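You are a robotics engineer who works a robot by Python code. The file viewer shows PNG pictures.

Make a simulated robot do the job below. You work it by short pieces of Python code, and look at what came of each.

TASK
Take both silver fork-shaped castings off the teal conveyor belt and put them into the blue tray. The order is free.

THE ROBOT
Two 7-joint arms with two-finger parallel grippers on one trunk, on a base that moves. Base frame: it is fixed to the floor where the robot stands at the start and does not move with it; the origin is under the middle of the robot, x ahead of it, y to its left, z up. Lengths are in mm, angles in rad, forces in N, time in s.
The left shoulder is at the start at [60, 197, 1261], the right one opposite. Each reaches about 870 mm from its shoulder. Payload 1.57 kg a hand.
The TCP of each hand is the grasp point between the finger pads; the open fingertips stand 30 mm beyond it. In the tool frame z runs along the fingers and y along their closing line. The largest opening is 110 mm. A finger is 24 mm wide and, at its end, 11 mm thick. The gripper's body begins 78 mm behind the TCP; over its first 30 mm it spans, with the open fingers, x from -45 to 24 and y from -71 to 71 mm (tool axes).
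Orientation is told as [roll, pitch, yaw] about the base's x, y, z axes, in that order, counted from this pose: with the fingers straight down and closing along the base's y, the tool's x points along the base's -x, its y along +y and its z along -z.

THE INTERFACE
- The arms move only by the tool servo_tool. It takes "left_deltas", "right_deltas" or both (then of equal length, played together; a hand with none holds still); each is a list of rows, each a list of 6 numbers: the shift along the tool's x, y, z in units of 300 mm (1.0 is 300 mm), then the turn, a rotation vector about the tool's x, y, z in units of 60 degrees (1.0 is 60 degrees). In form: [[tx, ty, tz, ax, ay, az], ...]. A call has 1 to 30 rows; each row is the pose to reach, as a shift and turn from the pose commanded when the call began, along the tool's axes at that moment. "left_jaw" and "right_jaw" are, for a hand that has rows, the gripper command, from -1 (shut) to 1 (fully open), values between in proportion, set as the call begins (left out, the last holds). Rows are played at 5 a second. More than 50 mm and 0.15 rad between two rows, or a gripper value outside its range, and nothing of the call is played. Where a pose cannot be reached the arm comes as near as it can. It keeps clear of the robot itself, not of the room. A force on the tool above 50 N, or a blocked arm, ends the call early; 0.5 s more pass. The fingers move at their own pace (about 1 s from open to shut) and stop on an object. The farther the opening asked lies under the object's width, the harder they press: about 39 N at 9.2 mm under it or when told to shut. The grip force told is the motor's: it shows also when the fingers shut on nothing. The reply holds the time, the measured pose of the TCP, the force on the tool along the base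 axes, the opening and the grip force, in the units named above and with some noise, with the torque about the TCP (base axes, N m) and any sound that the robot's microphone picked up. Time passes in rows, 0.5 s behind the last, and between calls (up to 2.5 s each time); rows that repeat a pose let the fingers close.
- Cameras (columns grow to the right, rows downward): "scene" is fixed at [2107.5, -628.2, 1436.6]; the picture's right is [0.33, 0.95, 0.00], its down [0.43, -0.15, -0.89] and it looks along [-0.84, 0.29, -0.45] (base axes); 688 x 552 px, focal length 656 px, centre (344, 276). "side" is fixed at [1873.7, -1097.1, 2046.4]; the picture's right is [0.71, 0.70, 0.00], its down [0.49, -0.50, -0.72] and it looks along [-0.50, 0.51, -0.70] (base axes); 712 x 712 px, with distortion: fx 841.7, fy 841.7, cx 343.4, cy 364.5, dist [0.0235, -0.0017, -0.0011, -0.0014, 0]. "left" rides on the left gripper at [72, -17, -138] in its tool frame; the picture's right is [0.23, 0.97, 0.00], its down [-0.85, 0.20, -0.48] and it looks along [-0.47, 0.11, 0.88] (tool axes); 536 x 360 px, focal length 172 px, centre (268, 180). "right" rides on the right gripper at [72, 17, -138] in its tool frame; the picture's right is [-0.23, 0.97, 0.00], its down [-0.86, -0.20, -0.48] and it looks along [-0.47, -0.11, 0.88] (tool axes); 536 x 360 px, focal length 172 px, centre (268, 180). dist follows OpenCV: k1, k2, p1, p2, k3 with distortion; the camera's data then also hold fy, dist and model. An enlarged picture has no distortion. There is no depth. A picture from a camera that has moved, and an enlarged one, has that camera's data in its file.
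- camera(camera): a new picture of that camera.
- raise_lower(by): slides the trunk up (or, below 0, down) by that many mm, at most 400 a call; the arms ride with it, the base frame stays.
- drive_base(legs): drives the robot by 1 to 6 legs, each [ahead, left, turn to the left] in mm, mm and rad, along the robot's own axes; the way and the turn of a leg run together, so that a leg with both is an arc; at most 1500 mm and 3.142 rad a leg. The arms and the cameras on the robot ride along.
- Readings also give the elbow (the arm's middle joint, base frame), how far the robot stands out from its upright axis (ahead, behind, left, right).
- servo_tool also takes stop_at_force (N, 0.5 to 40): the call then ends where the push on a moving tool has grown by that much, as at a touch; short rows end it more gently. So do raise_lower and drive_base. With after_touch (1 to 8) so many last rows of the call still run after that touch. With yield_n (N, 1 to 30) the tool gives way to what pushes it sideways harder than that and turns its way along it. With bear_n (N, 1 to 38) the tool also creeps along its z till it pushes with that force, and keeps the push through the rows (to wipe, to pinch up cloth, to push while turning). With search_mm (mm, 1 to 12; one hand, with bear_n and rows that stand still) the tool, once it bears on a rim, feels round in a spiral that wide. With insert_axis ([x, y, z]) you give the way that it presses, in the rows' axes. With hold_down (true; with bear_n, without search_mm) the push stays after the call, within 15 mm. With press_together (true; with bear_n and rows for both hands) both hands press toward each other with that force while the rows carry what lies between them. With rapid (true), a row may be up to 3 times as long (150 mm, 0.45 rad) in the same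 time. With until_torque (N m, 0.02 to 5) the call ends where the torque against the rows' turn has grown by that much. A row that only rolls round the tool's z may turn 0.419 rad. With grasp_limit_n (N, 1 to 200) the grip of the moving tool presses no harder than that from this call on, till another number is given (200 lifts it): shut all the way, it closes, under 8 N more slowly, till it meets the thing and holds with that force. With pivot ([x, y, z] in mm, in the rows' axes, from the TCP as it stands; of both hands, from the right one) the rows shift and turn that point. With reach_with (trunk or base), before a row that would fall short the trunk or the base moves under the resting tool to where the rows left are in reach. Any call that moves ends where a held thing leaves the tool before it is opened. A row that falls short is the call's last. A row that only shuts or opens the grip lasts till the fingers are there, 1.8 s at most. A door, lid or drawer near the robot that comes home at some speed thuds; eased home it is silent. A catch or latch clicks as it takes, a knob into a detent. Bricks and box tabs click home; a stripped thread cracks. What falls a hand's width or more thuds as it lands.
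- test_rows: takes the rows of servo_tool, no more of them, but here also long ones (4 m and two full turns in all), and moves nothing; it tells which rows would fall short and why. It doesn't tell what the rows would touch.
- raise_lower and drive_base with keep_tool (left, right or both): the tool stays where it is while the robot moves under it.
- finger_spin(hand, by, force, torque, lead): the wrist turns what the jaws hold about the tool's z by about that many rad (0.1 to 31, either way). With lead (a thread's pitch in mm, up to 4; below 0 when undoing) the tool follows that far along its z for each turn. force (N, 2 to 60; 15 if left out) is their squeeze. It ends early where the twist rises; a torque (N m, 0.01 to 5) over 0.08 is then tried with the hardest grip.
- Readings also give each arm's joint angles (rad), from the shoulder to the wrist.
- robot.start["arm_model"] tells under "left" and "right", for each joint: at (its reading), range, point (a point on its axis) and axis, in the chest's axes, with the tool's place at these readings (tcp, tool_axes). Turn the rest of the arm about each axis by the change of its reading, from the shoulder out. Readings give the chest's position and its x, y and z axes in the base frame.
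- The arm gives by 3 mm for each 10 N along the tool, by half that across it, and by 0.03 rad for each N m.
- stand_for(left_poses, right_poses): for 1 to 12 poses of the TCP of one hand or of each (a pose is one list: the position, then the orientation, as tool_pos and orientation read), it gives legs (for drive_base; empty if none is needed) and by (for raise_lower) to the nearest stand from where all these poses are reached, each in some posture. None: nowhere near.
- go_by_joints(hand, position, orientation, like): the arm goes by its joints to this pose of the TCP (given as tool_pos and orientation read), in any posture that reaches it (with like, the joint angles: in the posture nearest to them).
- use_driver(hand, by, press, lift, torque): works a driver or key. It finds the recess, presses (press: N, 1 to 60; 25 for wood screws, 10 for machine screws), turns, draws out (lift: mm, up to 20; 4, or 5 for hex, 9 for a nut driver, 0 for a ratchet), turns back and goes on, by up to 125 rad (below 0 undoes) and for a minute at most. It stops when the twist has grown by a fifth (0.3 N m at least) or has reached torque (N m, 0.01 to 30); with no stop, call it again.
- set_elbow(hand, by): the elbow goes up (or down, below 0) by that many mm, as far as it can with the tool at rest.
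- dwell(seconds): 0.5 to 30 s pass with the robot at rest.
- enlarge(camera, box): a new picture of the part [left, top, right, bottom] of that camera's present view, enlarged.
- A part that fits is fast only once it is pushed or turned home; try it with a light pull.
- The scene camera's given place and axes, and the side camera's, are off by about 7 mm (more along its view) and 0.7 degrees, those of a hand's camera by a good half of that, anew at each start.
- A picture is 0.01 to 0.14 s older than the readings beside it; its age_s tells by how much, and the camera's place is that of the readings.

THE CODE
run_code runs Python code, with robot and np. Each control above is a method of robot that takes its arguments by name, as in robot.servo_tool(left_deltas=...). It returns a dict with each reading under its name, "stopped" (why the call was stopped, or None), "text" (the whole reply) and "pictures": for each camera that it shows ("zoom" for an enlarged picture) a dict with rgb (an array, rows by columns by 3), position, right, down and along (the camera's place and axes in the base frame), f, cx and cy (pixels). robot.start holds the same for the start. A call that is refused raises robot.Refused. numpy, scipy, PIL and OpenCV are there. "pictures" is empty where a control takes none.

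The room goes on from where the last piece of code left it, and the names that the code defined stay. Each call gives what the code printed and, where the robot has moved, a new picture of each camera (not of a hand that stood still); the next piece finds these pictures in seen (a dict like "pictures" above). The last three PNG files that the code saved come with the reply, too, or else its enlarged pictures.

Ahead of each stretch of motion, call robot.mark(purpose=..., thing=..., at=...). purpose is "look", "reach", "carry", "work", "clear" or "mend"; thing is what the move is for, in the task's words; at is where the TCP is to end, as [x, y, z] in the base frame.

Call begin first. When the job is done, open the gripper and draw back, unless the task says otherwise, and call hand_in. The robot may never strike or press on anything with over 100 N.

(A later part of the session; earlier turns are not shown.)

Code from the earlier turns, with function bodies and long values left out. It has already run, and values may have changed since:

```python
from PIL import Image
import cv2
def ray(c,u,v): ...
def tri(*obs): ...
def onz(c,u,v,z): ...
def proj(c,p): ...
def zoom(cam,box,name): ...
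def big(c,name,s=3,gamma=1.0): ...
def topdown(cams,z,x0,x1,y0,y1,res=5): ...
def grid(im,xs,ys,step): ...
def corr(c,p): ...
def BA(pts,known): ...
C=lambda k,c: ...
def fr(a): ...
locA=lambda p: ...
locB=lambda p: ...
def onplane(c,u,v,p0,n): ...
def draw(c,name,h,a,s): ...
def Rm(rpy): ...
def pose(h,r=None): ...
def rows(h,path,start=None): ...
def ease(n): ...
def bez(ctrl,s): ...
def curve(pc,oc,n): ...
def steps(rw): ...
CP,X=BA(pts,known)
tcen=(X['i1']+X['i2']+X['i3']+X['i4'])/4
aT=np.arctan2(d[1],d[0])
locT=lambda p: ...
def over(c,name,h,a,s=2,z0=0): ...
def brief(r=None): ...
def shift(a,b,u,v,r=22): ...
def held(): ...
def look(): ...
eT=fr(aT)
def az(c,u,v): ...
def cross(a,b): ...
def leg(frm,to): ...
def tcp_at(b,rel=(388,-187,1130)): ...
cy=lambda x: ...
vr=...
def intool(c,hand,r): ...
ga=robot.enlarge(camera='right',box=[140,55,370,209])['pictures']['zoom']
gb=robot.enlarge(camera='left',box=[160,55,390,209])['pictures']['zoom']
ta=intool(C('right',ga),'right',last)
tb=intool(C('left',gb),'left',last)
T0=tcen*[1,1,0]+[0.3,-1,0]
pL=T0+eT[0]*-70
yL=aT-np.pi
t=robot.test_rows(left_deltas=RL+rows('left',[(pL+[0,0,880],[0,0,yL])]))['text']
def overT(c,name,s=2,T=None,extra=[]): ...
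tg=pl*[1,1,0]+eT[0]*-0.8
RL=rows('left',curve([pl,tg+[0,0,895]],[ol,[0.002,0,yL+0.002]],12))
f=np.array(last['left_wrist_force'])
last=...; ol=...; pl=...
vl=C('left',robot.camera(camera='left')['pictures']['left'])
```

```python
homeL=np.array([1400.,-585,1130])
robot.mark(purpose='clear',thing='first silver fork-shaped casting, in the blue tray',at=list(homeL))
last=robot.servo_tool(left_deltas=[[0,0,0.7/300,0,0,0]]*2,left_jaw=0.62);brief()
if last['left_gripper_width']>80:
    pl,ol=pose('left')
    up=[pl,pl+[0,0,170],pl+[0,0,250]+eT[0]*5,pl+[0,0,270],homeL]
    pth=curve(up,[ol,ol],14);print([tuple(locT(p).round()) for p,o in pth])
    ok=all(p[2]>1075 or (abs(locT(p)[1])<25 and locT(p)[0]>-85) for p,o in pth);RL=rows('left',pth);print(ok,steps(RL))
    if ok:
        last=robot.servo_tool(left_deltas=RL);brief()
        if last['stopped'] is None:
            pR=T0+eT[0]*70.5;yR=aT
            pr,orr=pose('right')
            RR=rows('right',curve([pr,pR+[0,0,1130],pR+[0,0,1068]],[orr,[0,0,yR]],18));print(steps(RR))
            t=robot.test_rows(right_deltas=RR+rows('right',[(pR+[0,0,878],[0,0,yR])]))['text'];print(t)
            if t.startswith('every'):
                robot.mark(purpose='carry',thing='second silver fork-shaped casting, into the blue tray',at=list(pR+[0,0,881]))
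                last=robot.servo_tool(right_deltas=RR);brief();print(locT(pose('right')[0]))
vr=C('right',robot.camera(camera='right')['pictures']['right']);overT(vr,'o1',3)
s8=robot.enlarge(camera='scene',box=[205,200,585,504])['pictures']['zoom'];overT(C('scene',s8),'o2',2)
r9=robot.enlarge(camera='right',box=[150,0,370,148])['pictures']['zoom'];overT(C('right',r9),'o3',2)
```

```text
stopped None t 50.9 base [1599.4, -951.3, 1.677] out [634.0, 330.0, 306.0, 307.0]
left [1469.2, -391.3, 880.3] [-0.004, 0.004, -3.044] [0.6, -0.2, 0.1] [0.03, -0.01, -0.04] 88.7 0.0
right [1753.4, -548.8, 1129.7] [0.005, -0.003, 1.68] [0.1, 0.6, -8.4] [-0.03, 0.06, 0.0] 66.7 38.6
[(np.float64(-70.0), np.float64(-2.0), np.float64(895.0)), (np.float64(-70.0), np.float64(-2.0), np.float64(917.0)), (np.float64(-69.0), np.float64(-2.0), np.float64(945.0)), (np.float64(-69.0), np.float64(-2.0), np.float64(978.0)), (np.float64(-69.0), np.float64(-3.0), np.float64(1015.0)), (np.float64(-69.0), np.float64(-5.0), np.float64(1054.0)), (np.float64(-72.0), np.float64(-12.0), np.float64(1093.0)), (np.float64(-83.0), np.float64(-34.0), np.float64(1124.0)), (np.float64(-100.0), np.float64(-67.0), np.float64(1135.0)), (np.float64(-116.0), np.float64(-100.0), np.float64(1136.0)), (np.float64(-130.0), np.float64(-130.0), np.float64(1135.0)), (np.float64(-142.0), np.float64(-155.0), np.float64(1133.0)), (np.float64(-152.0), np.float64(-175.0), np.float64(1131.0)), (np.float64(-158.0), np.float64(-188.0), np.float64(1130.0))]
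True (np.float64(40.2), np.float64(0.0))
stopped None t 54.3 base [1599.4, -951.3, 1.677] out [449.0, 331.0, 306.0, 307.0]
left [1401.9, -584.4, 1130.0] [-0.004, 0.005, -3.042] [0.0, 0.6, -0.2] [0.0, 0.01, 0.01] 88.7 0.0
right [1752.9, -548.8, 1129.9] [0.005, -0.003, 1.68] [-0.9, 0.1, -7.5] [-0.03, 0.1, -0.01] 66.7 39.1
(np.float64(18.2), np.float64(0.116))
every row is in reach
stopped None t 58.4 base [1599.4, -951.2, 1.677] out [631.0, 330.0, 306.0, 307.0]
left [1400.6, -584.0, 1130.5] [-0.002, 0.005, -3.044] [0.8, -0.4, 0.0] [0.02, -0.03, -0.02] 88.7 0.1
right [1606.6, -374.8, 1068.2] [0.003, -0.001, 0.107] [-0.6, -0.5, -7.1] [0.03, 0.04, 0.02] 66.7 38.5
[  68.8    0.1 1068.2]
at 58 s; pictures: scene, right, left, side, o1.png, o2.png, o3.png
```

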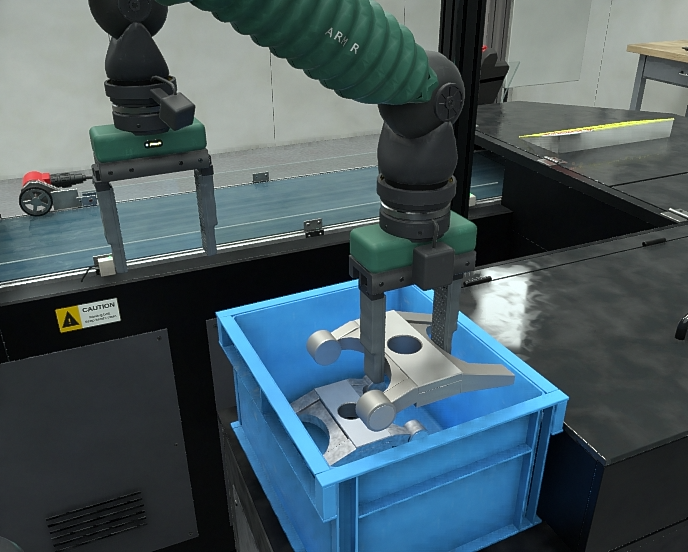

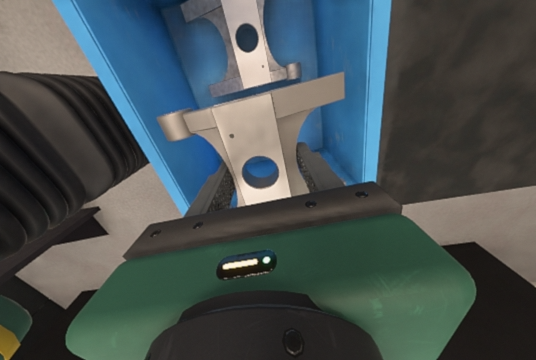

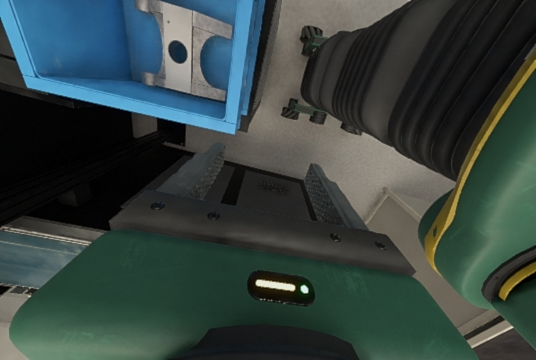

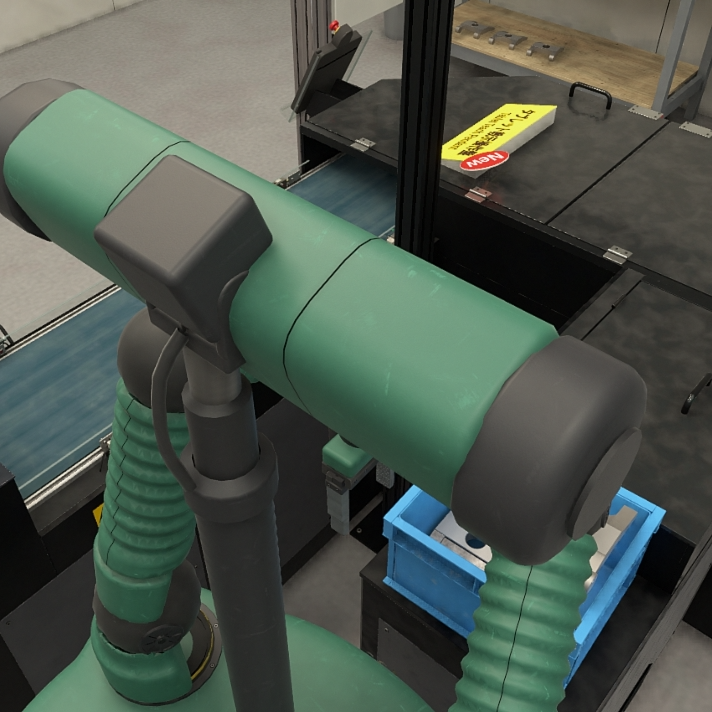

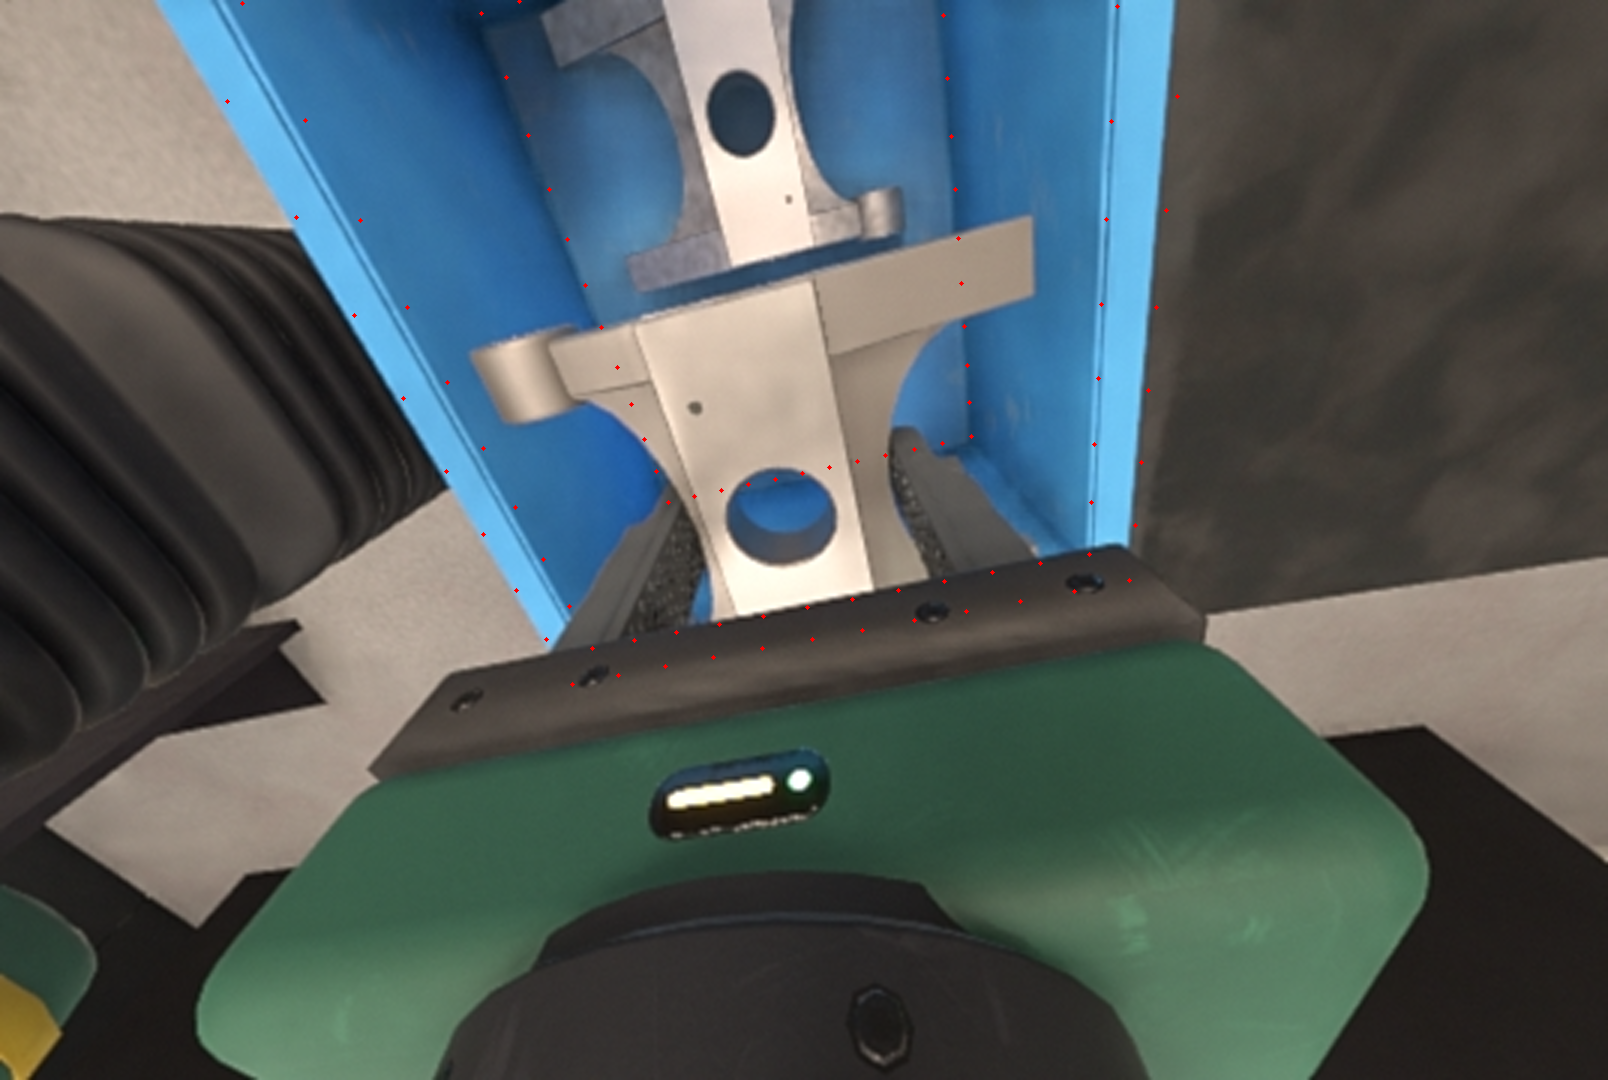

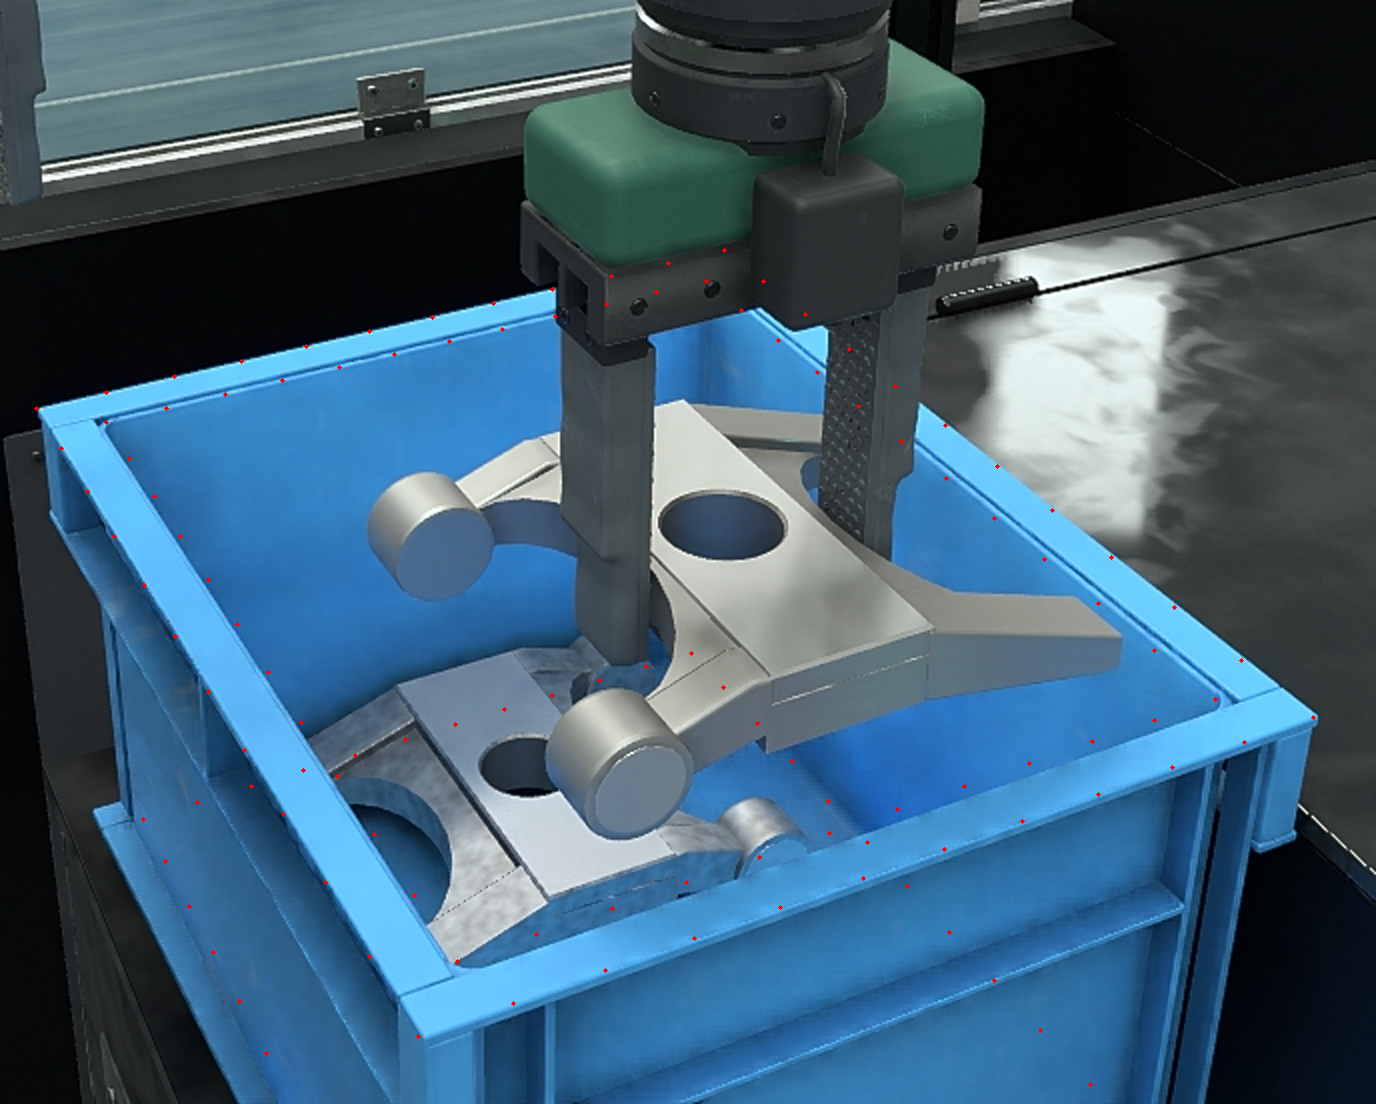

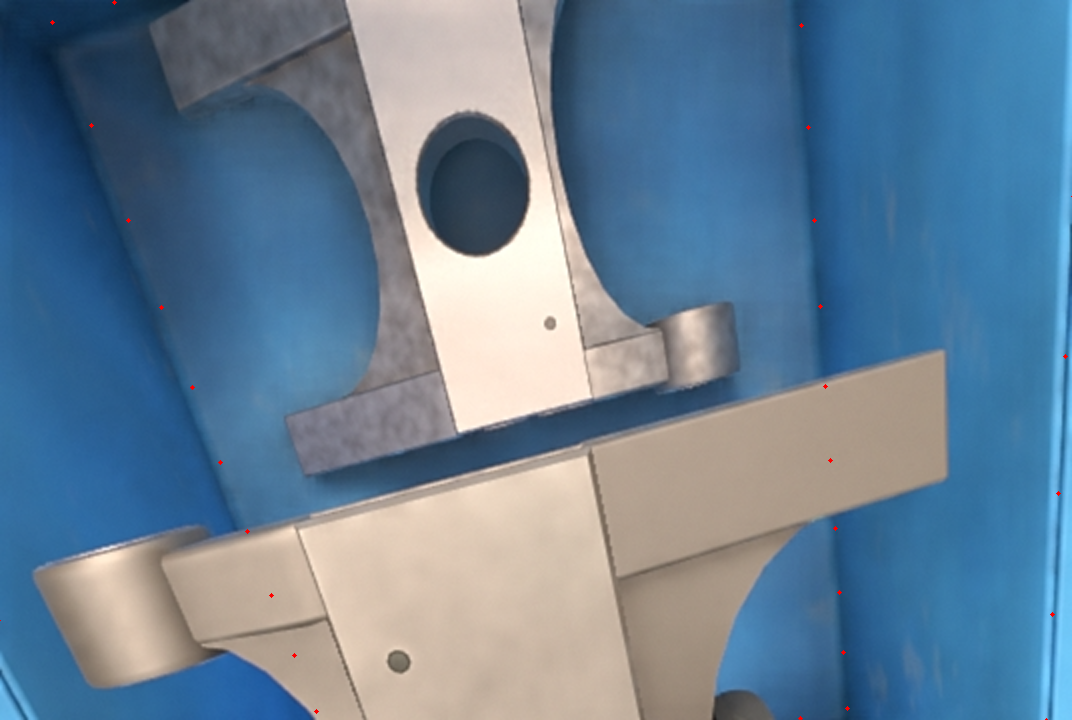

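```python
c9=C('right',r9);c8=C('scene',s8)
print('placed edge',[locT(onz(c9,u/2,v/2,z)) for u,v,z in [(473,183,881),(308,476,857),(458,433,881),(593,399,881),(700,386,865)]])
zt=last['right_tool_pos'][2]
print('held edge',[locT(onz(c9,u/2,v/2,zt-d)) for u,v,d in [(944,350,24),(589,449,0),(298,528,0),(100,543,5)]])
print('held corner tri',tri((c9,589/2,451/2),(c8,683/2,400/2)),locT(tri((c9,589/2,451/2),(c8,683/2,400/2))[0]))
zz=tri((c9,589/2,451/2),(c8,683/2,400/2))[0][2]
print('held outer edge (scene)',[locT(onz(c8,u/2,v/2,zz)) for u,v in [(723,523),(932,628),(770,678)]])
print('floor corner',locT(onz(vr,970/3,444/3,845)))
s10=robot.enlarge(camera='side',box=[560,480,680,600])['pictures']['zoom'];overT(C('side',s10),'o2',1.5)
```

```text
placed edge [array([-66.9,   2.8, 881. ]), array([ -0.6, -83.7, 857. ]), array([ -1.9, -21.1, 881. ]), array([ -1.7,  27.2, 881. ]), array([  2.5,  66.2, 865. ])]
held edge [array([   6. ,   81.3, 1044.2]), array([   6.9,   18.1, 1068.2]), array([   7.7,  -29.6, 1068.2]), array([   3. ,  -63.9, 1063.2])]
held corner tri (array([1543.6, -362.9, 1070.3]), [0.6, 0.6]) [   7.3   18.4 1070.3]
held outer edge (scene) [array([  70.1,   -4. , 1070.3]), array([ 135.4,   19. , 1070.3]), array([ 135.1,  -28.9, 1070.3])]
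floor corner [147.5 114.3 845. ]
at 58 s; pictures: o2.png
```

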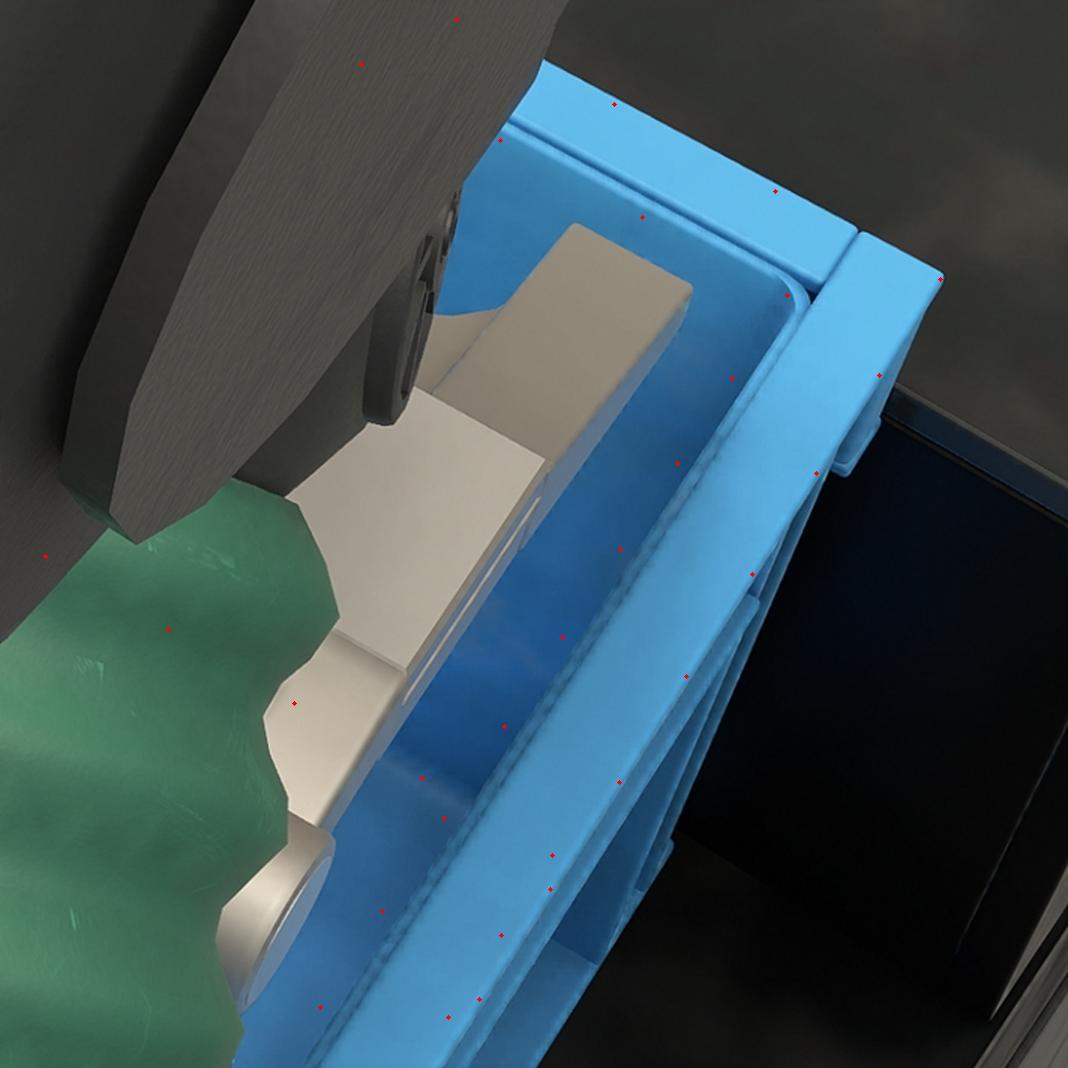

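```python
pr,orr=pose('right');tg=pr*[1,1,0]
robot.mark(purpose='carry',thing='second silver fork-shaped casting, into the blue tray',at=list(tg+[0,0,881]))
RR=rows('right',curve([pr,tg+eT[0]*-7+[0,0,1050],tg+eT[0]*-2+[0,0,960],tg+eT[0]*-0.8+[0,0,920]],[orr,orr],11));print(steps(RR))
last=robot.servo_tool(right_deltas=RR);brief();print(locT(pose('right')[0]))
r9=robot.enlarge(camera='right',box=[145,10,365,158])['pictures']['zoom'];c9=C('right',r9);overT(c9,'o3',2)
```

```text
(np.float64(17.9), np.float64(0.0))
stopped None t 61.5 base [1599.4, -951.2, 1.677] out [631.0, 330.0, 306.0, 307.0]
left [1400.6, -584.0, 1130.4] [-0.002, 0.005, -3.044] [-0.3, -0.1, -0.8] [0.0, 0.0, -0.01] 88.7 0.1
right [1606.4, -375.7, 919.9] [0.001, -0.001, 0.108] [0.4, 0.3, -7.8] [0.05, 0.0, 0.01] 66.7 38.6
[ 68.5  -0.7 919.9]
at 62 s; pictures: scene, right, side, o3.png
```

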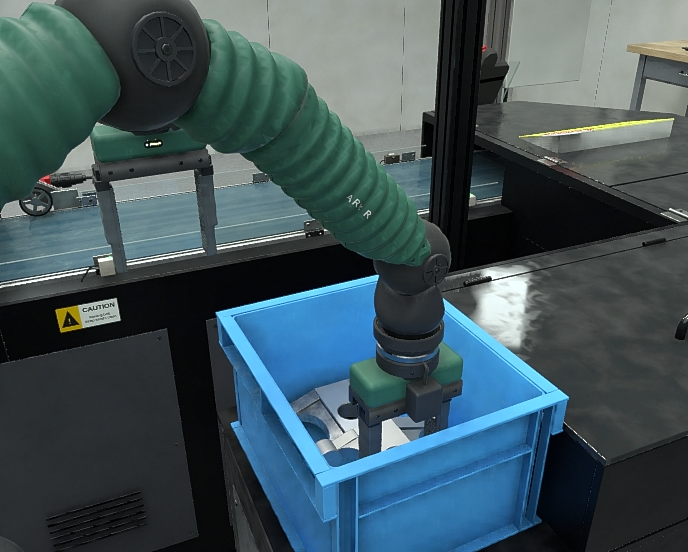

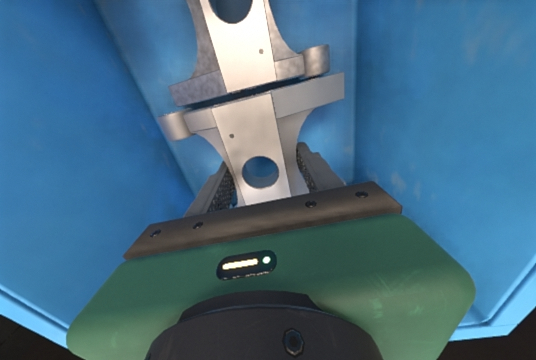

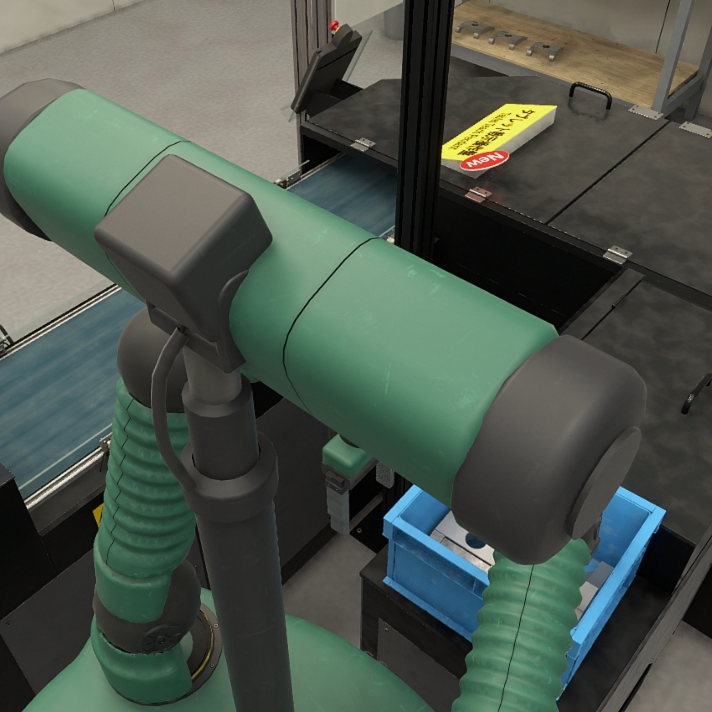

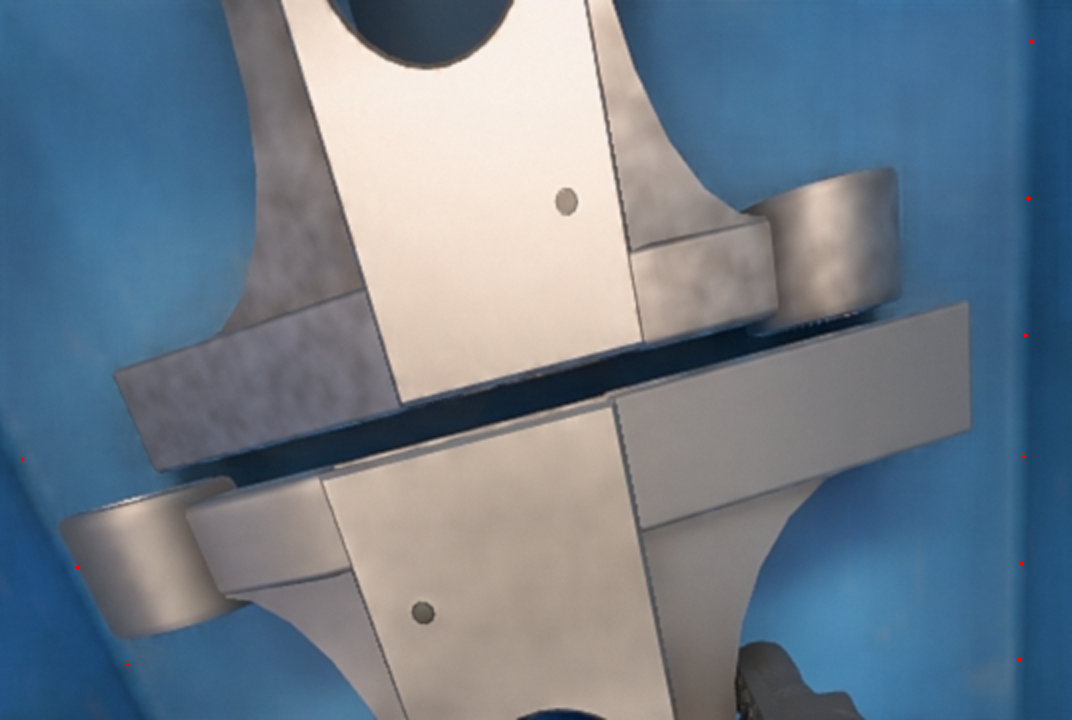

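```python
pr,orr=pose('right')
robot.mark(purpose='carry',thing='second silver fork-shaped casting, into the blue tray',at=list(pr*[1,1,0]+[0,0,881]))
last=robot.servo_tool(right_deltas=rows('right',[(pr+eT[0]*0.6-[0,0,d],orr) for d in (5,10,15,20,25,30,34,37,39,41,43,45)]),stop_at_force=5);brief();print(locT(pose('right')[0]))
r9=robot.enlarge(camera='right',box=[145,10,365,158])['pictures']['zoom'];big(r9,'o3',2)
```

```text
stopped stopped in row 11 (right hand): the force on the tool changed by as much as was asked; the commanded pose now lies on the row's line, as far along as the tool got t 64.2 base [1599.4, -951.3, 1.677] out [630.0, 330.0, 306.0, 307.0]
left [1400.6, -584.0, 1130.4] [-0.002, 0.005, -3.044] [-0.3, 0.6, 1.1] [0.0, 0.0, 0.02] 88.7 0.0
right [1609.1, -375.5, 882.7] [-0.001, 0.0, 0.108] [0.5, -0.4, -6.6] [-0.03, 0.03, -0.01] 66.7 39.4
[ 71.2  -0.8 882.7]
at 64 s; pictures: scene, right, side, o3.png
```

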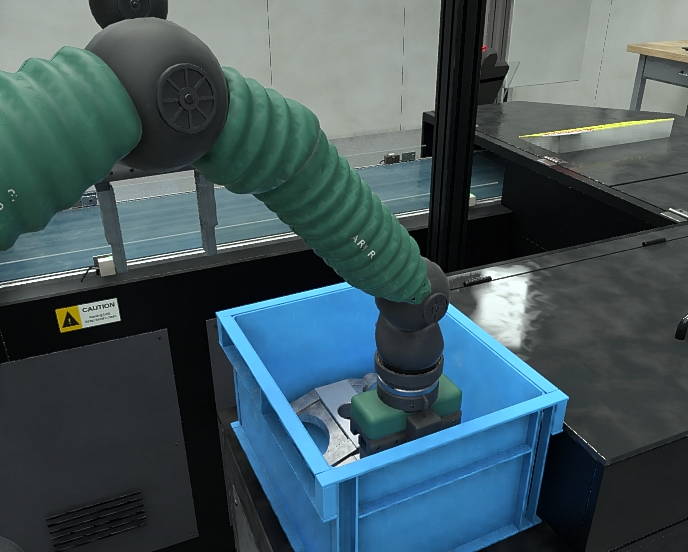

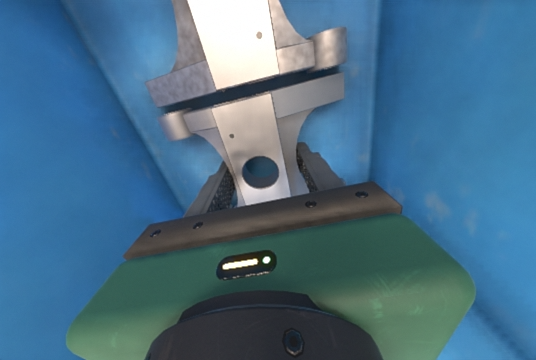

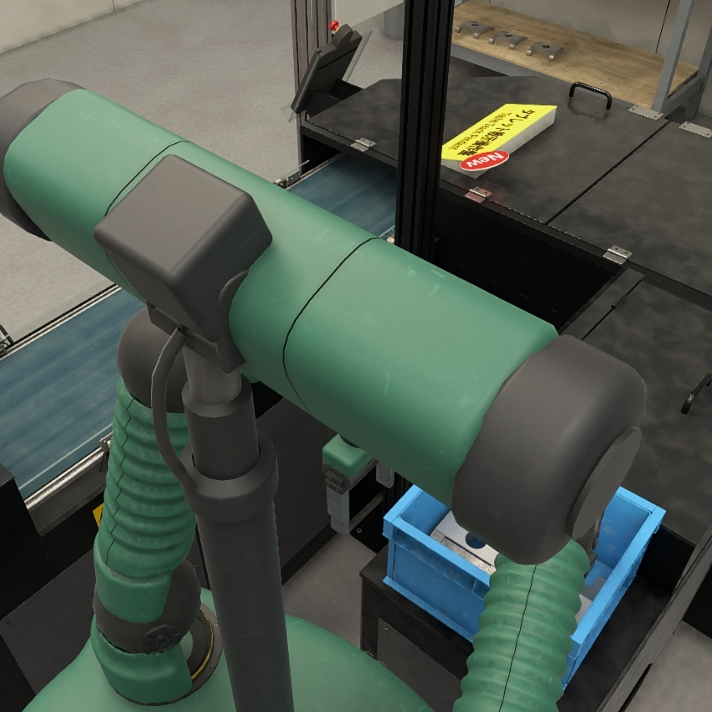

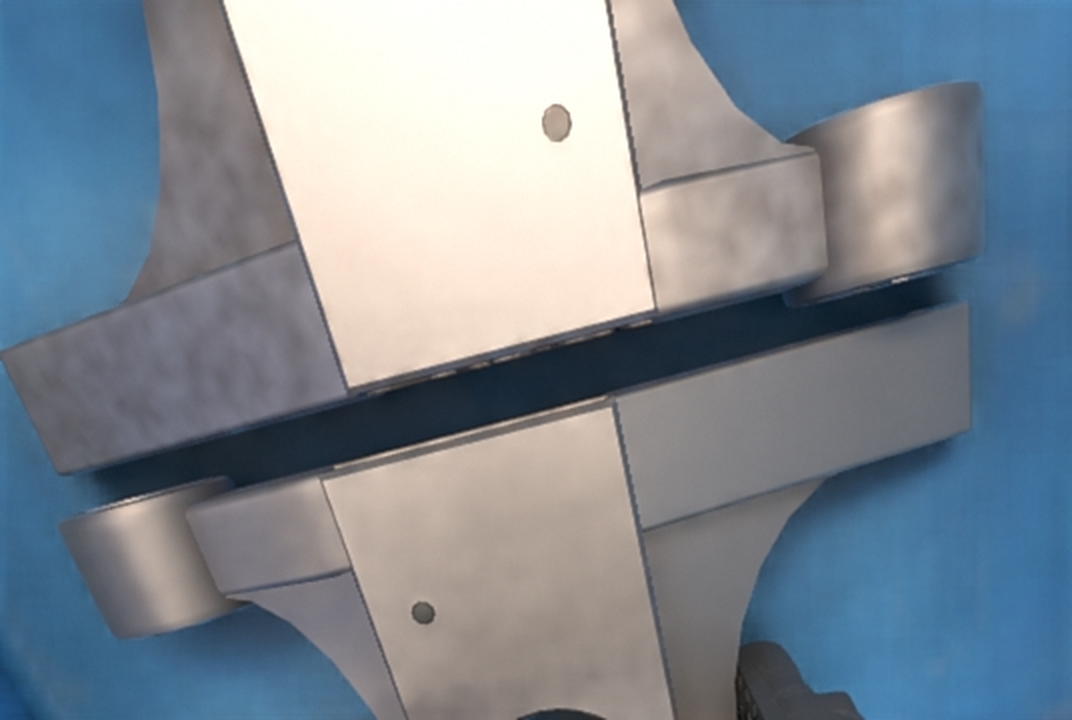

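```python
homeR=np.array([1745.,-555,1130])
robot.mark(purpose='clear',thing='second silver fork-shaped casting, in the blue tray',at=list(homeR))
last=robot.servo_tool(right_deltas=[[0,0,1.2/300,0,0,0]]*2,right_jaw=0.62);brief()
if last['right_gripper_width']>80:
    pr,orr=pose('right')
    pth=curve([pr,pr+[0,0,170]-eT[0]*3,pr+[0,0,250]-eT[0]*10,pr+[0,0,270],homeR],[orr,orr],14)
    ok=all(p[2]>1075 or (abs(locT(p)[1])<25 and locT(p)[0]<85) for p,o in pth);RR=rows('right',pth);print(ok,steps(RR))
    if ok:
        last=robot.servo_tool(right_deltas=RR);print(last['text'])
s8=robot.enlarge(camera='scene',box=[205,200,585,504])['pictures']['zoom'];overT(C('scene',s8),'o2',2)
big(robot.enlarge(camera='right',box=[250,0,536,192])['pictures']['zoom'],'o3',2)
```

```text
stopped None t 64.9 base [1599.4, -951.2, 1.677] out [635.0, 330.0, 306.0, 307.0]
left [1400.4, -585.0, 1131.6] [-0.004, 0.005, -3.044] [-0.1, 0.1, -0.3] [0.02, 0.03, -0.02] 88.7 0.0
right [1608.2, -376.2, 882.1] [-0.001, 0.0, 0.108] [-0.2, 0.1, -0.1] [0.02, 0.02, 0.02] 88.8 0.1
True (np.float64(41.8), np.float64(0.0))
time_s: 68.2
left_tool_pos: [1400.9, -584.9, 1131.8]
left_orientation: [-0.002, 0.005, -3.044]
left_wrist_force: [-0.3, -0.1, -0.3]
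left_wrist_torque: [0.0, -0.01, 0.01]
left_gripper_width: 88.7
left_grip_force: 0.0
left_joint angles: [-0.469, 0.152, -0.391, 2.192, 0.087, 0.808, 1.585]
left_elbow: [1416.6, -836.6, 1567.0]
right_tool_pos: [1745.1, -554.2, 1127.8]
right_orientation: [-0.001, 0.0, 0.108]
right_wrist_force: [-0.1, -0.6, 0.5]
right_wrist_torque: [-0.02, 0.02, 0.02]
right_gripper_width: 88.8
right_grip_force: 0.0
right_joint angles: [-0.33, 0.133, -0.302, 2.222, 0.056, 0.794, 1.562]
right_elbow: [1771.2, -800.6, 1563.3]
right joints allow a turn about the tool's z of: [1.396, -4.712]
trunk travel left (down, up): [-756.0, 234.0]
robot x, y, heading: [1599.4, -951.3, 1.677]
stands out: [449.0, 331.0, 306.0, 307.0]
chest position: [1604.4, -952.3, 1260.6]
chest axes: [[-0.1067, 0.9943, -0.0018], [-0.9943, -0.1067, 0.0], [-0.0002, 0.0018, 1.0]]
at 68 s; pictures: scene, right, side, o2.png, o3.png
```

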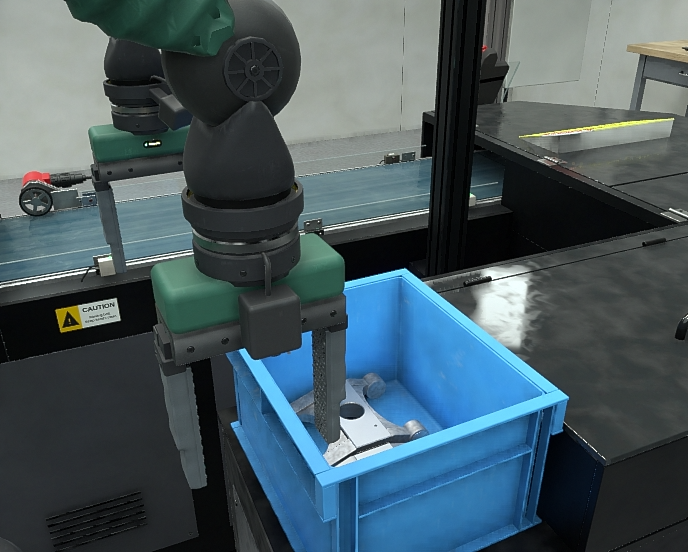

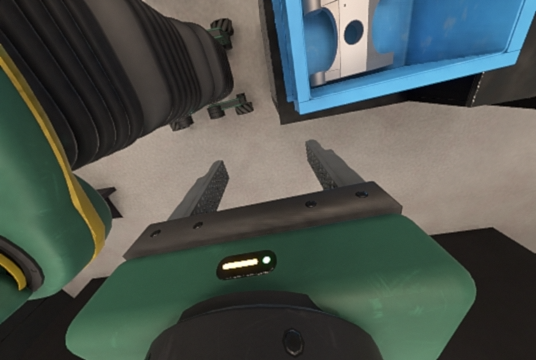

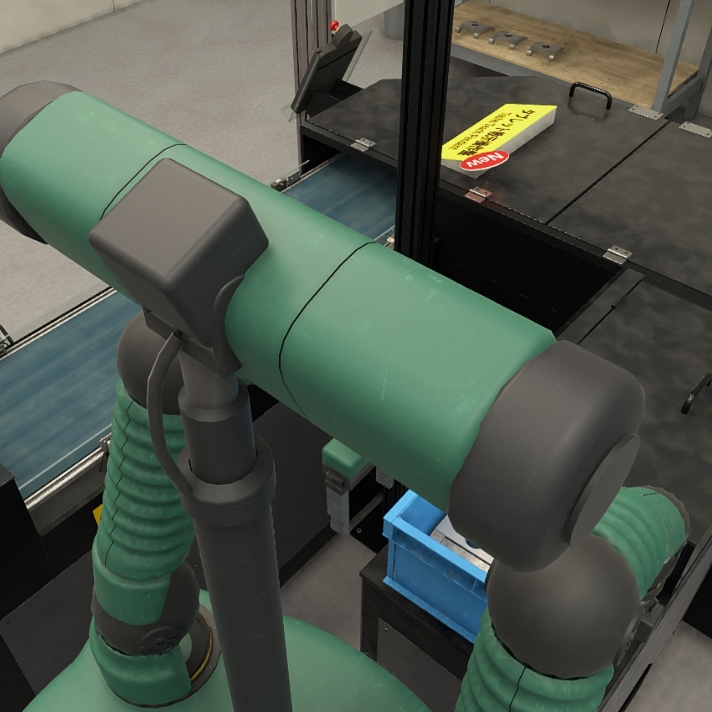

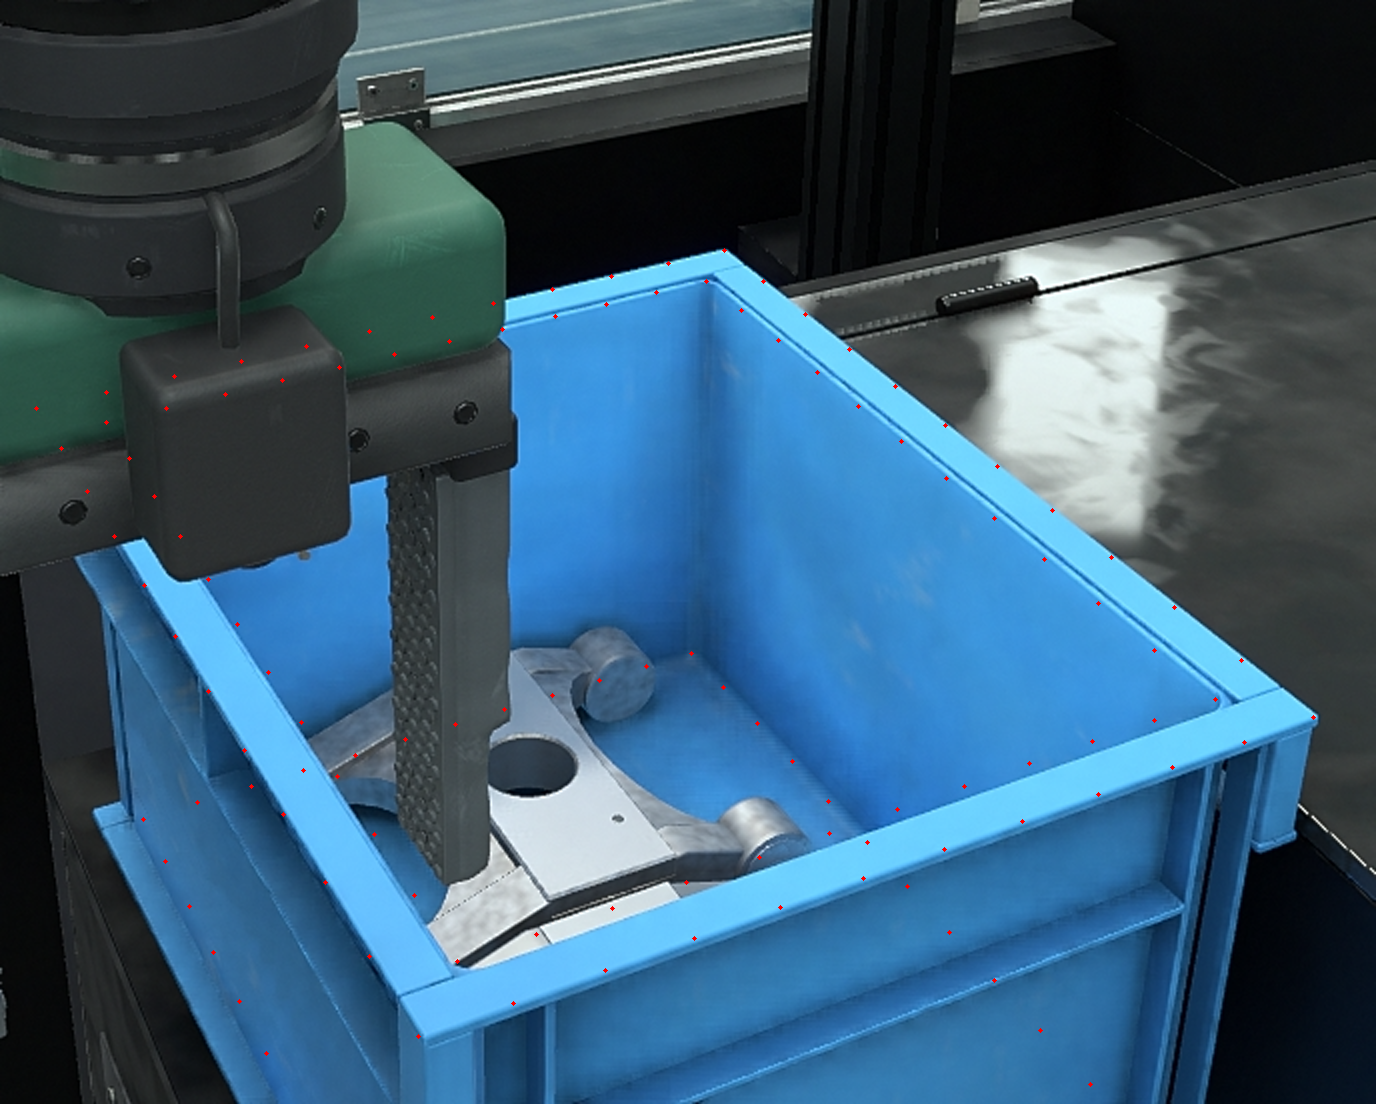

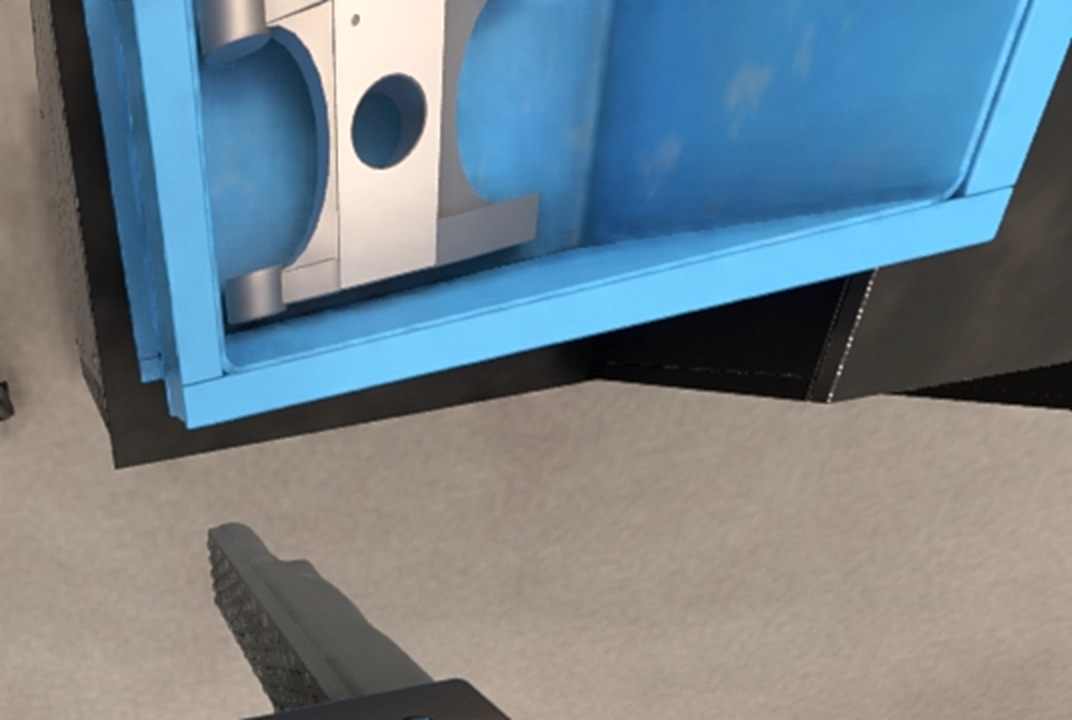

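Request:
hand_in()

```text
Handed in.
```

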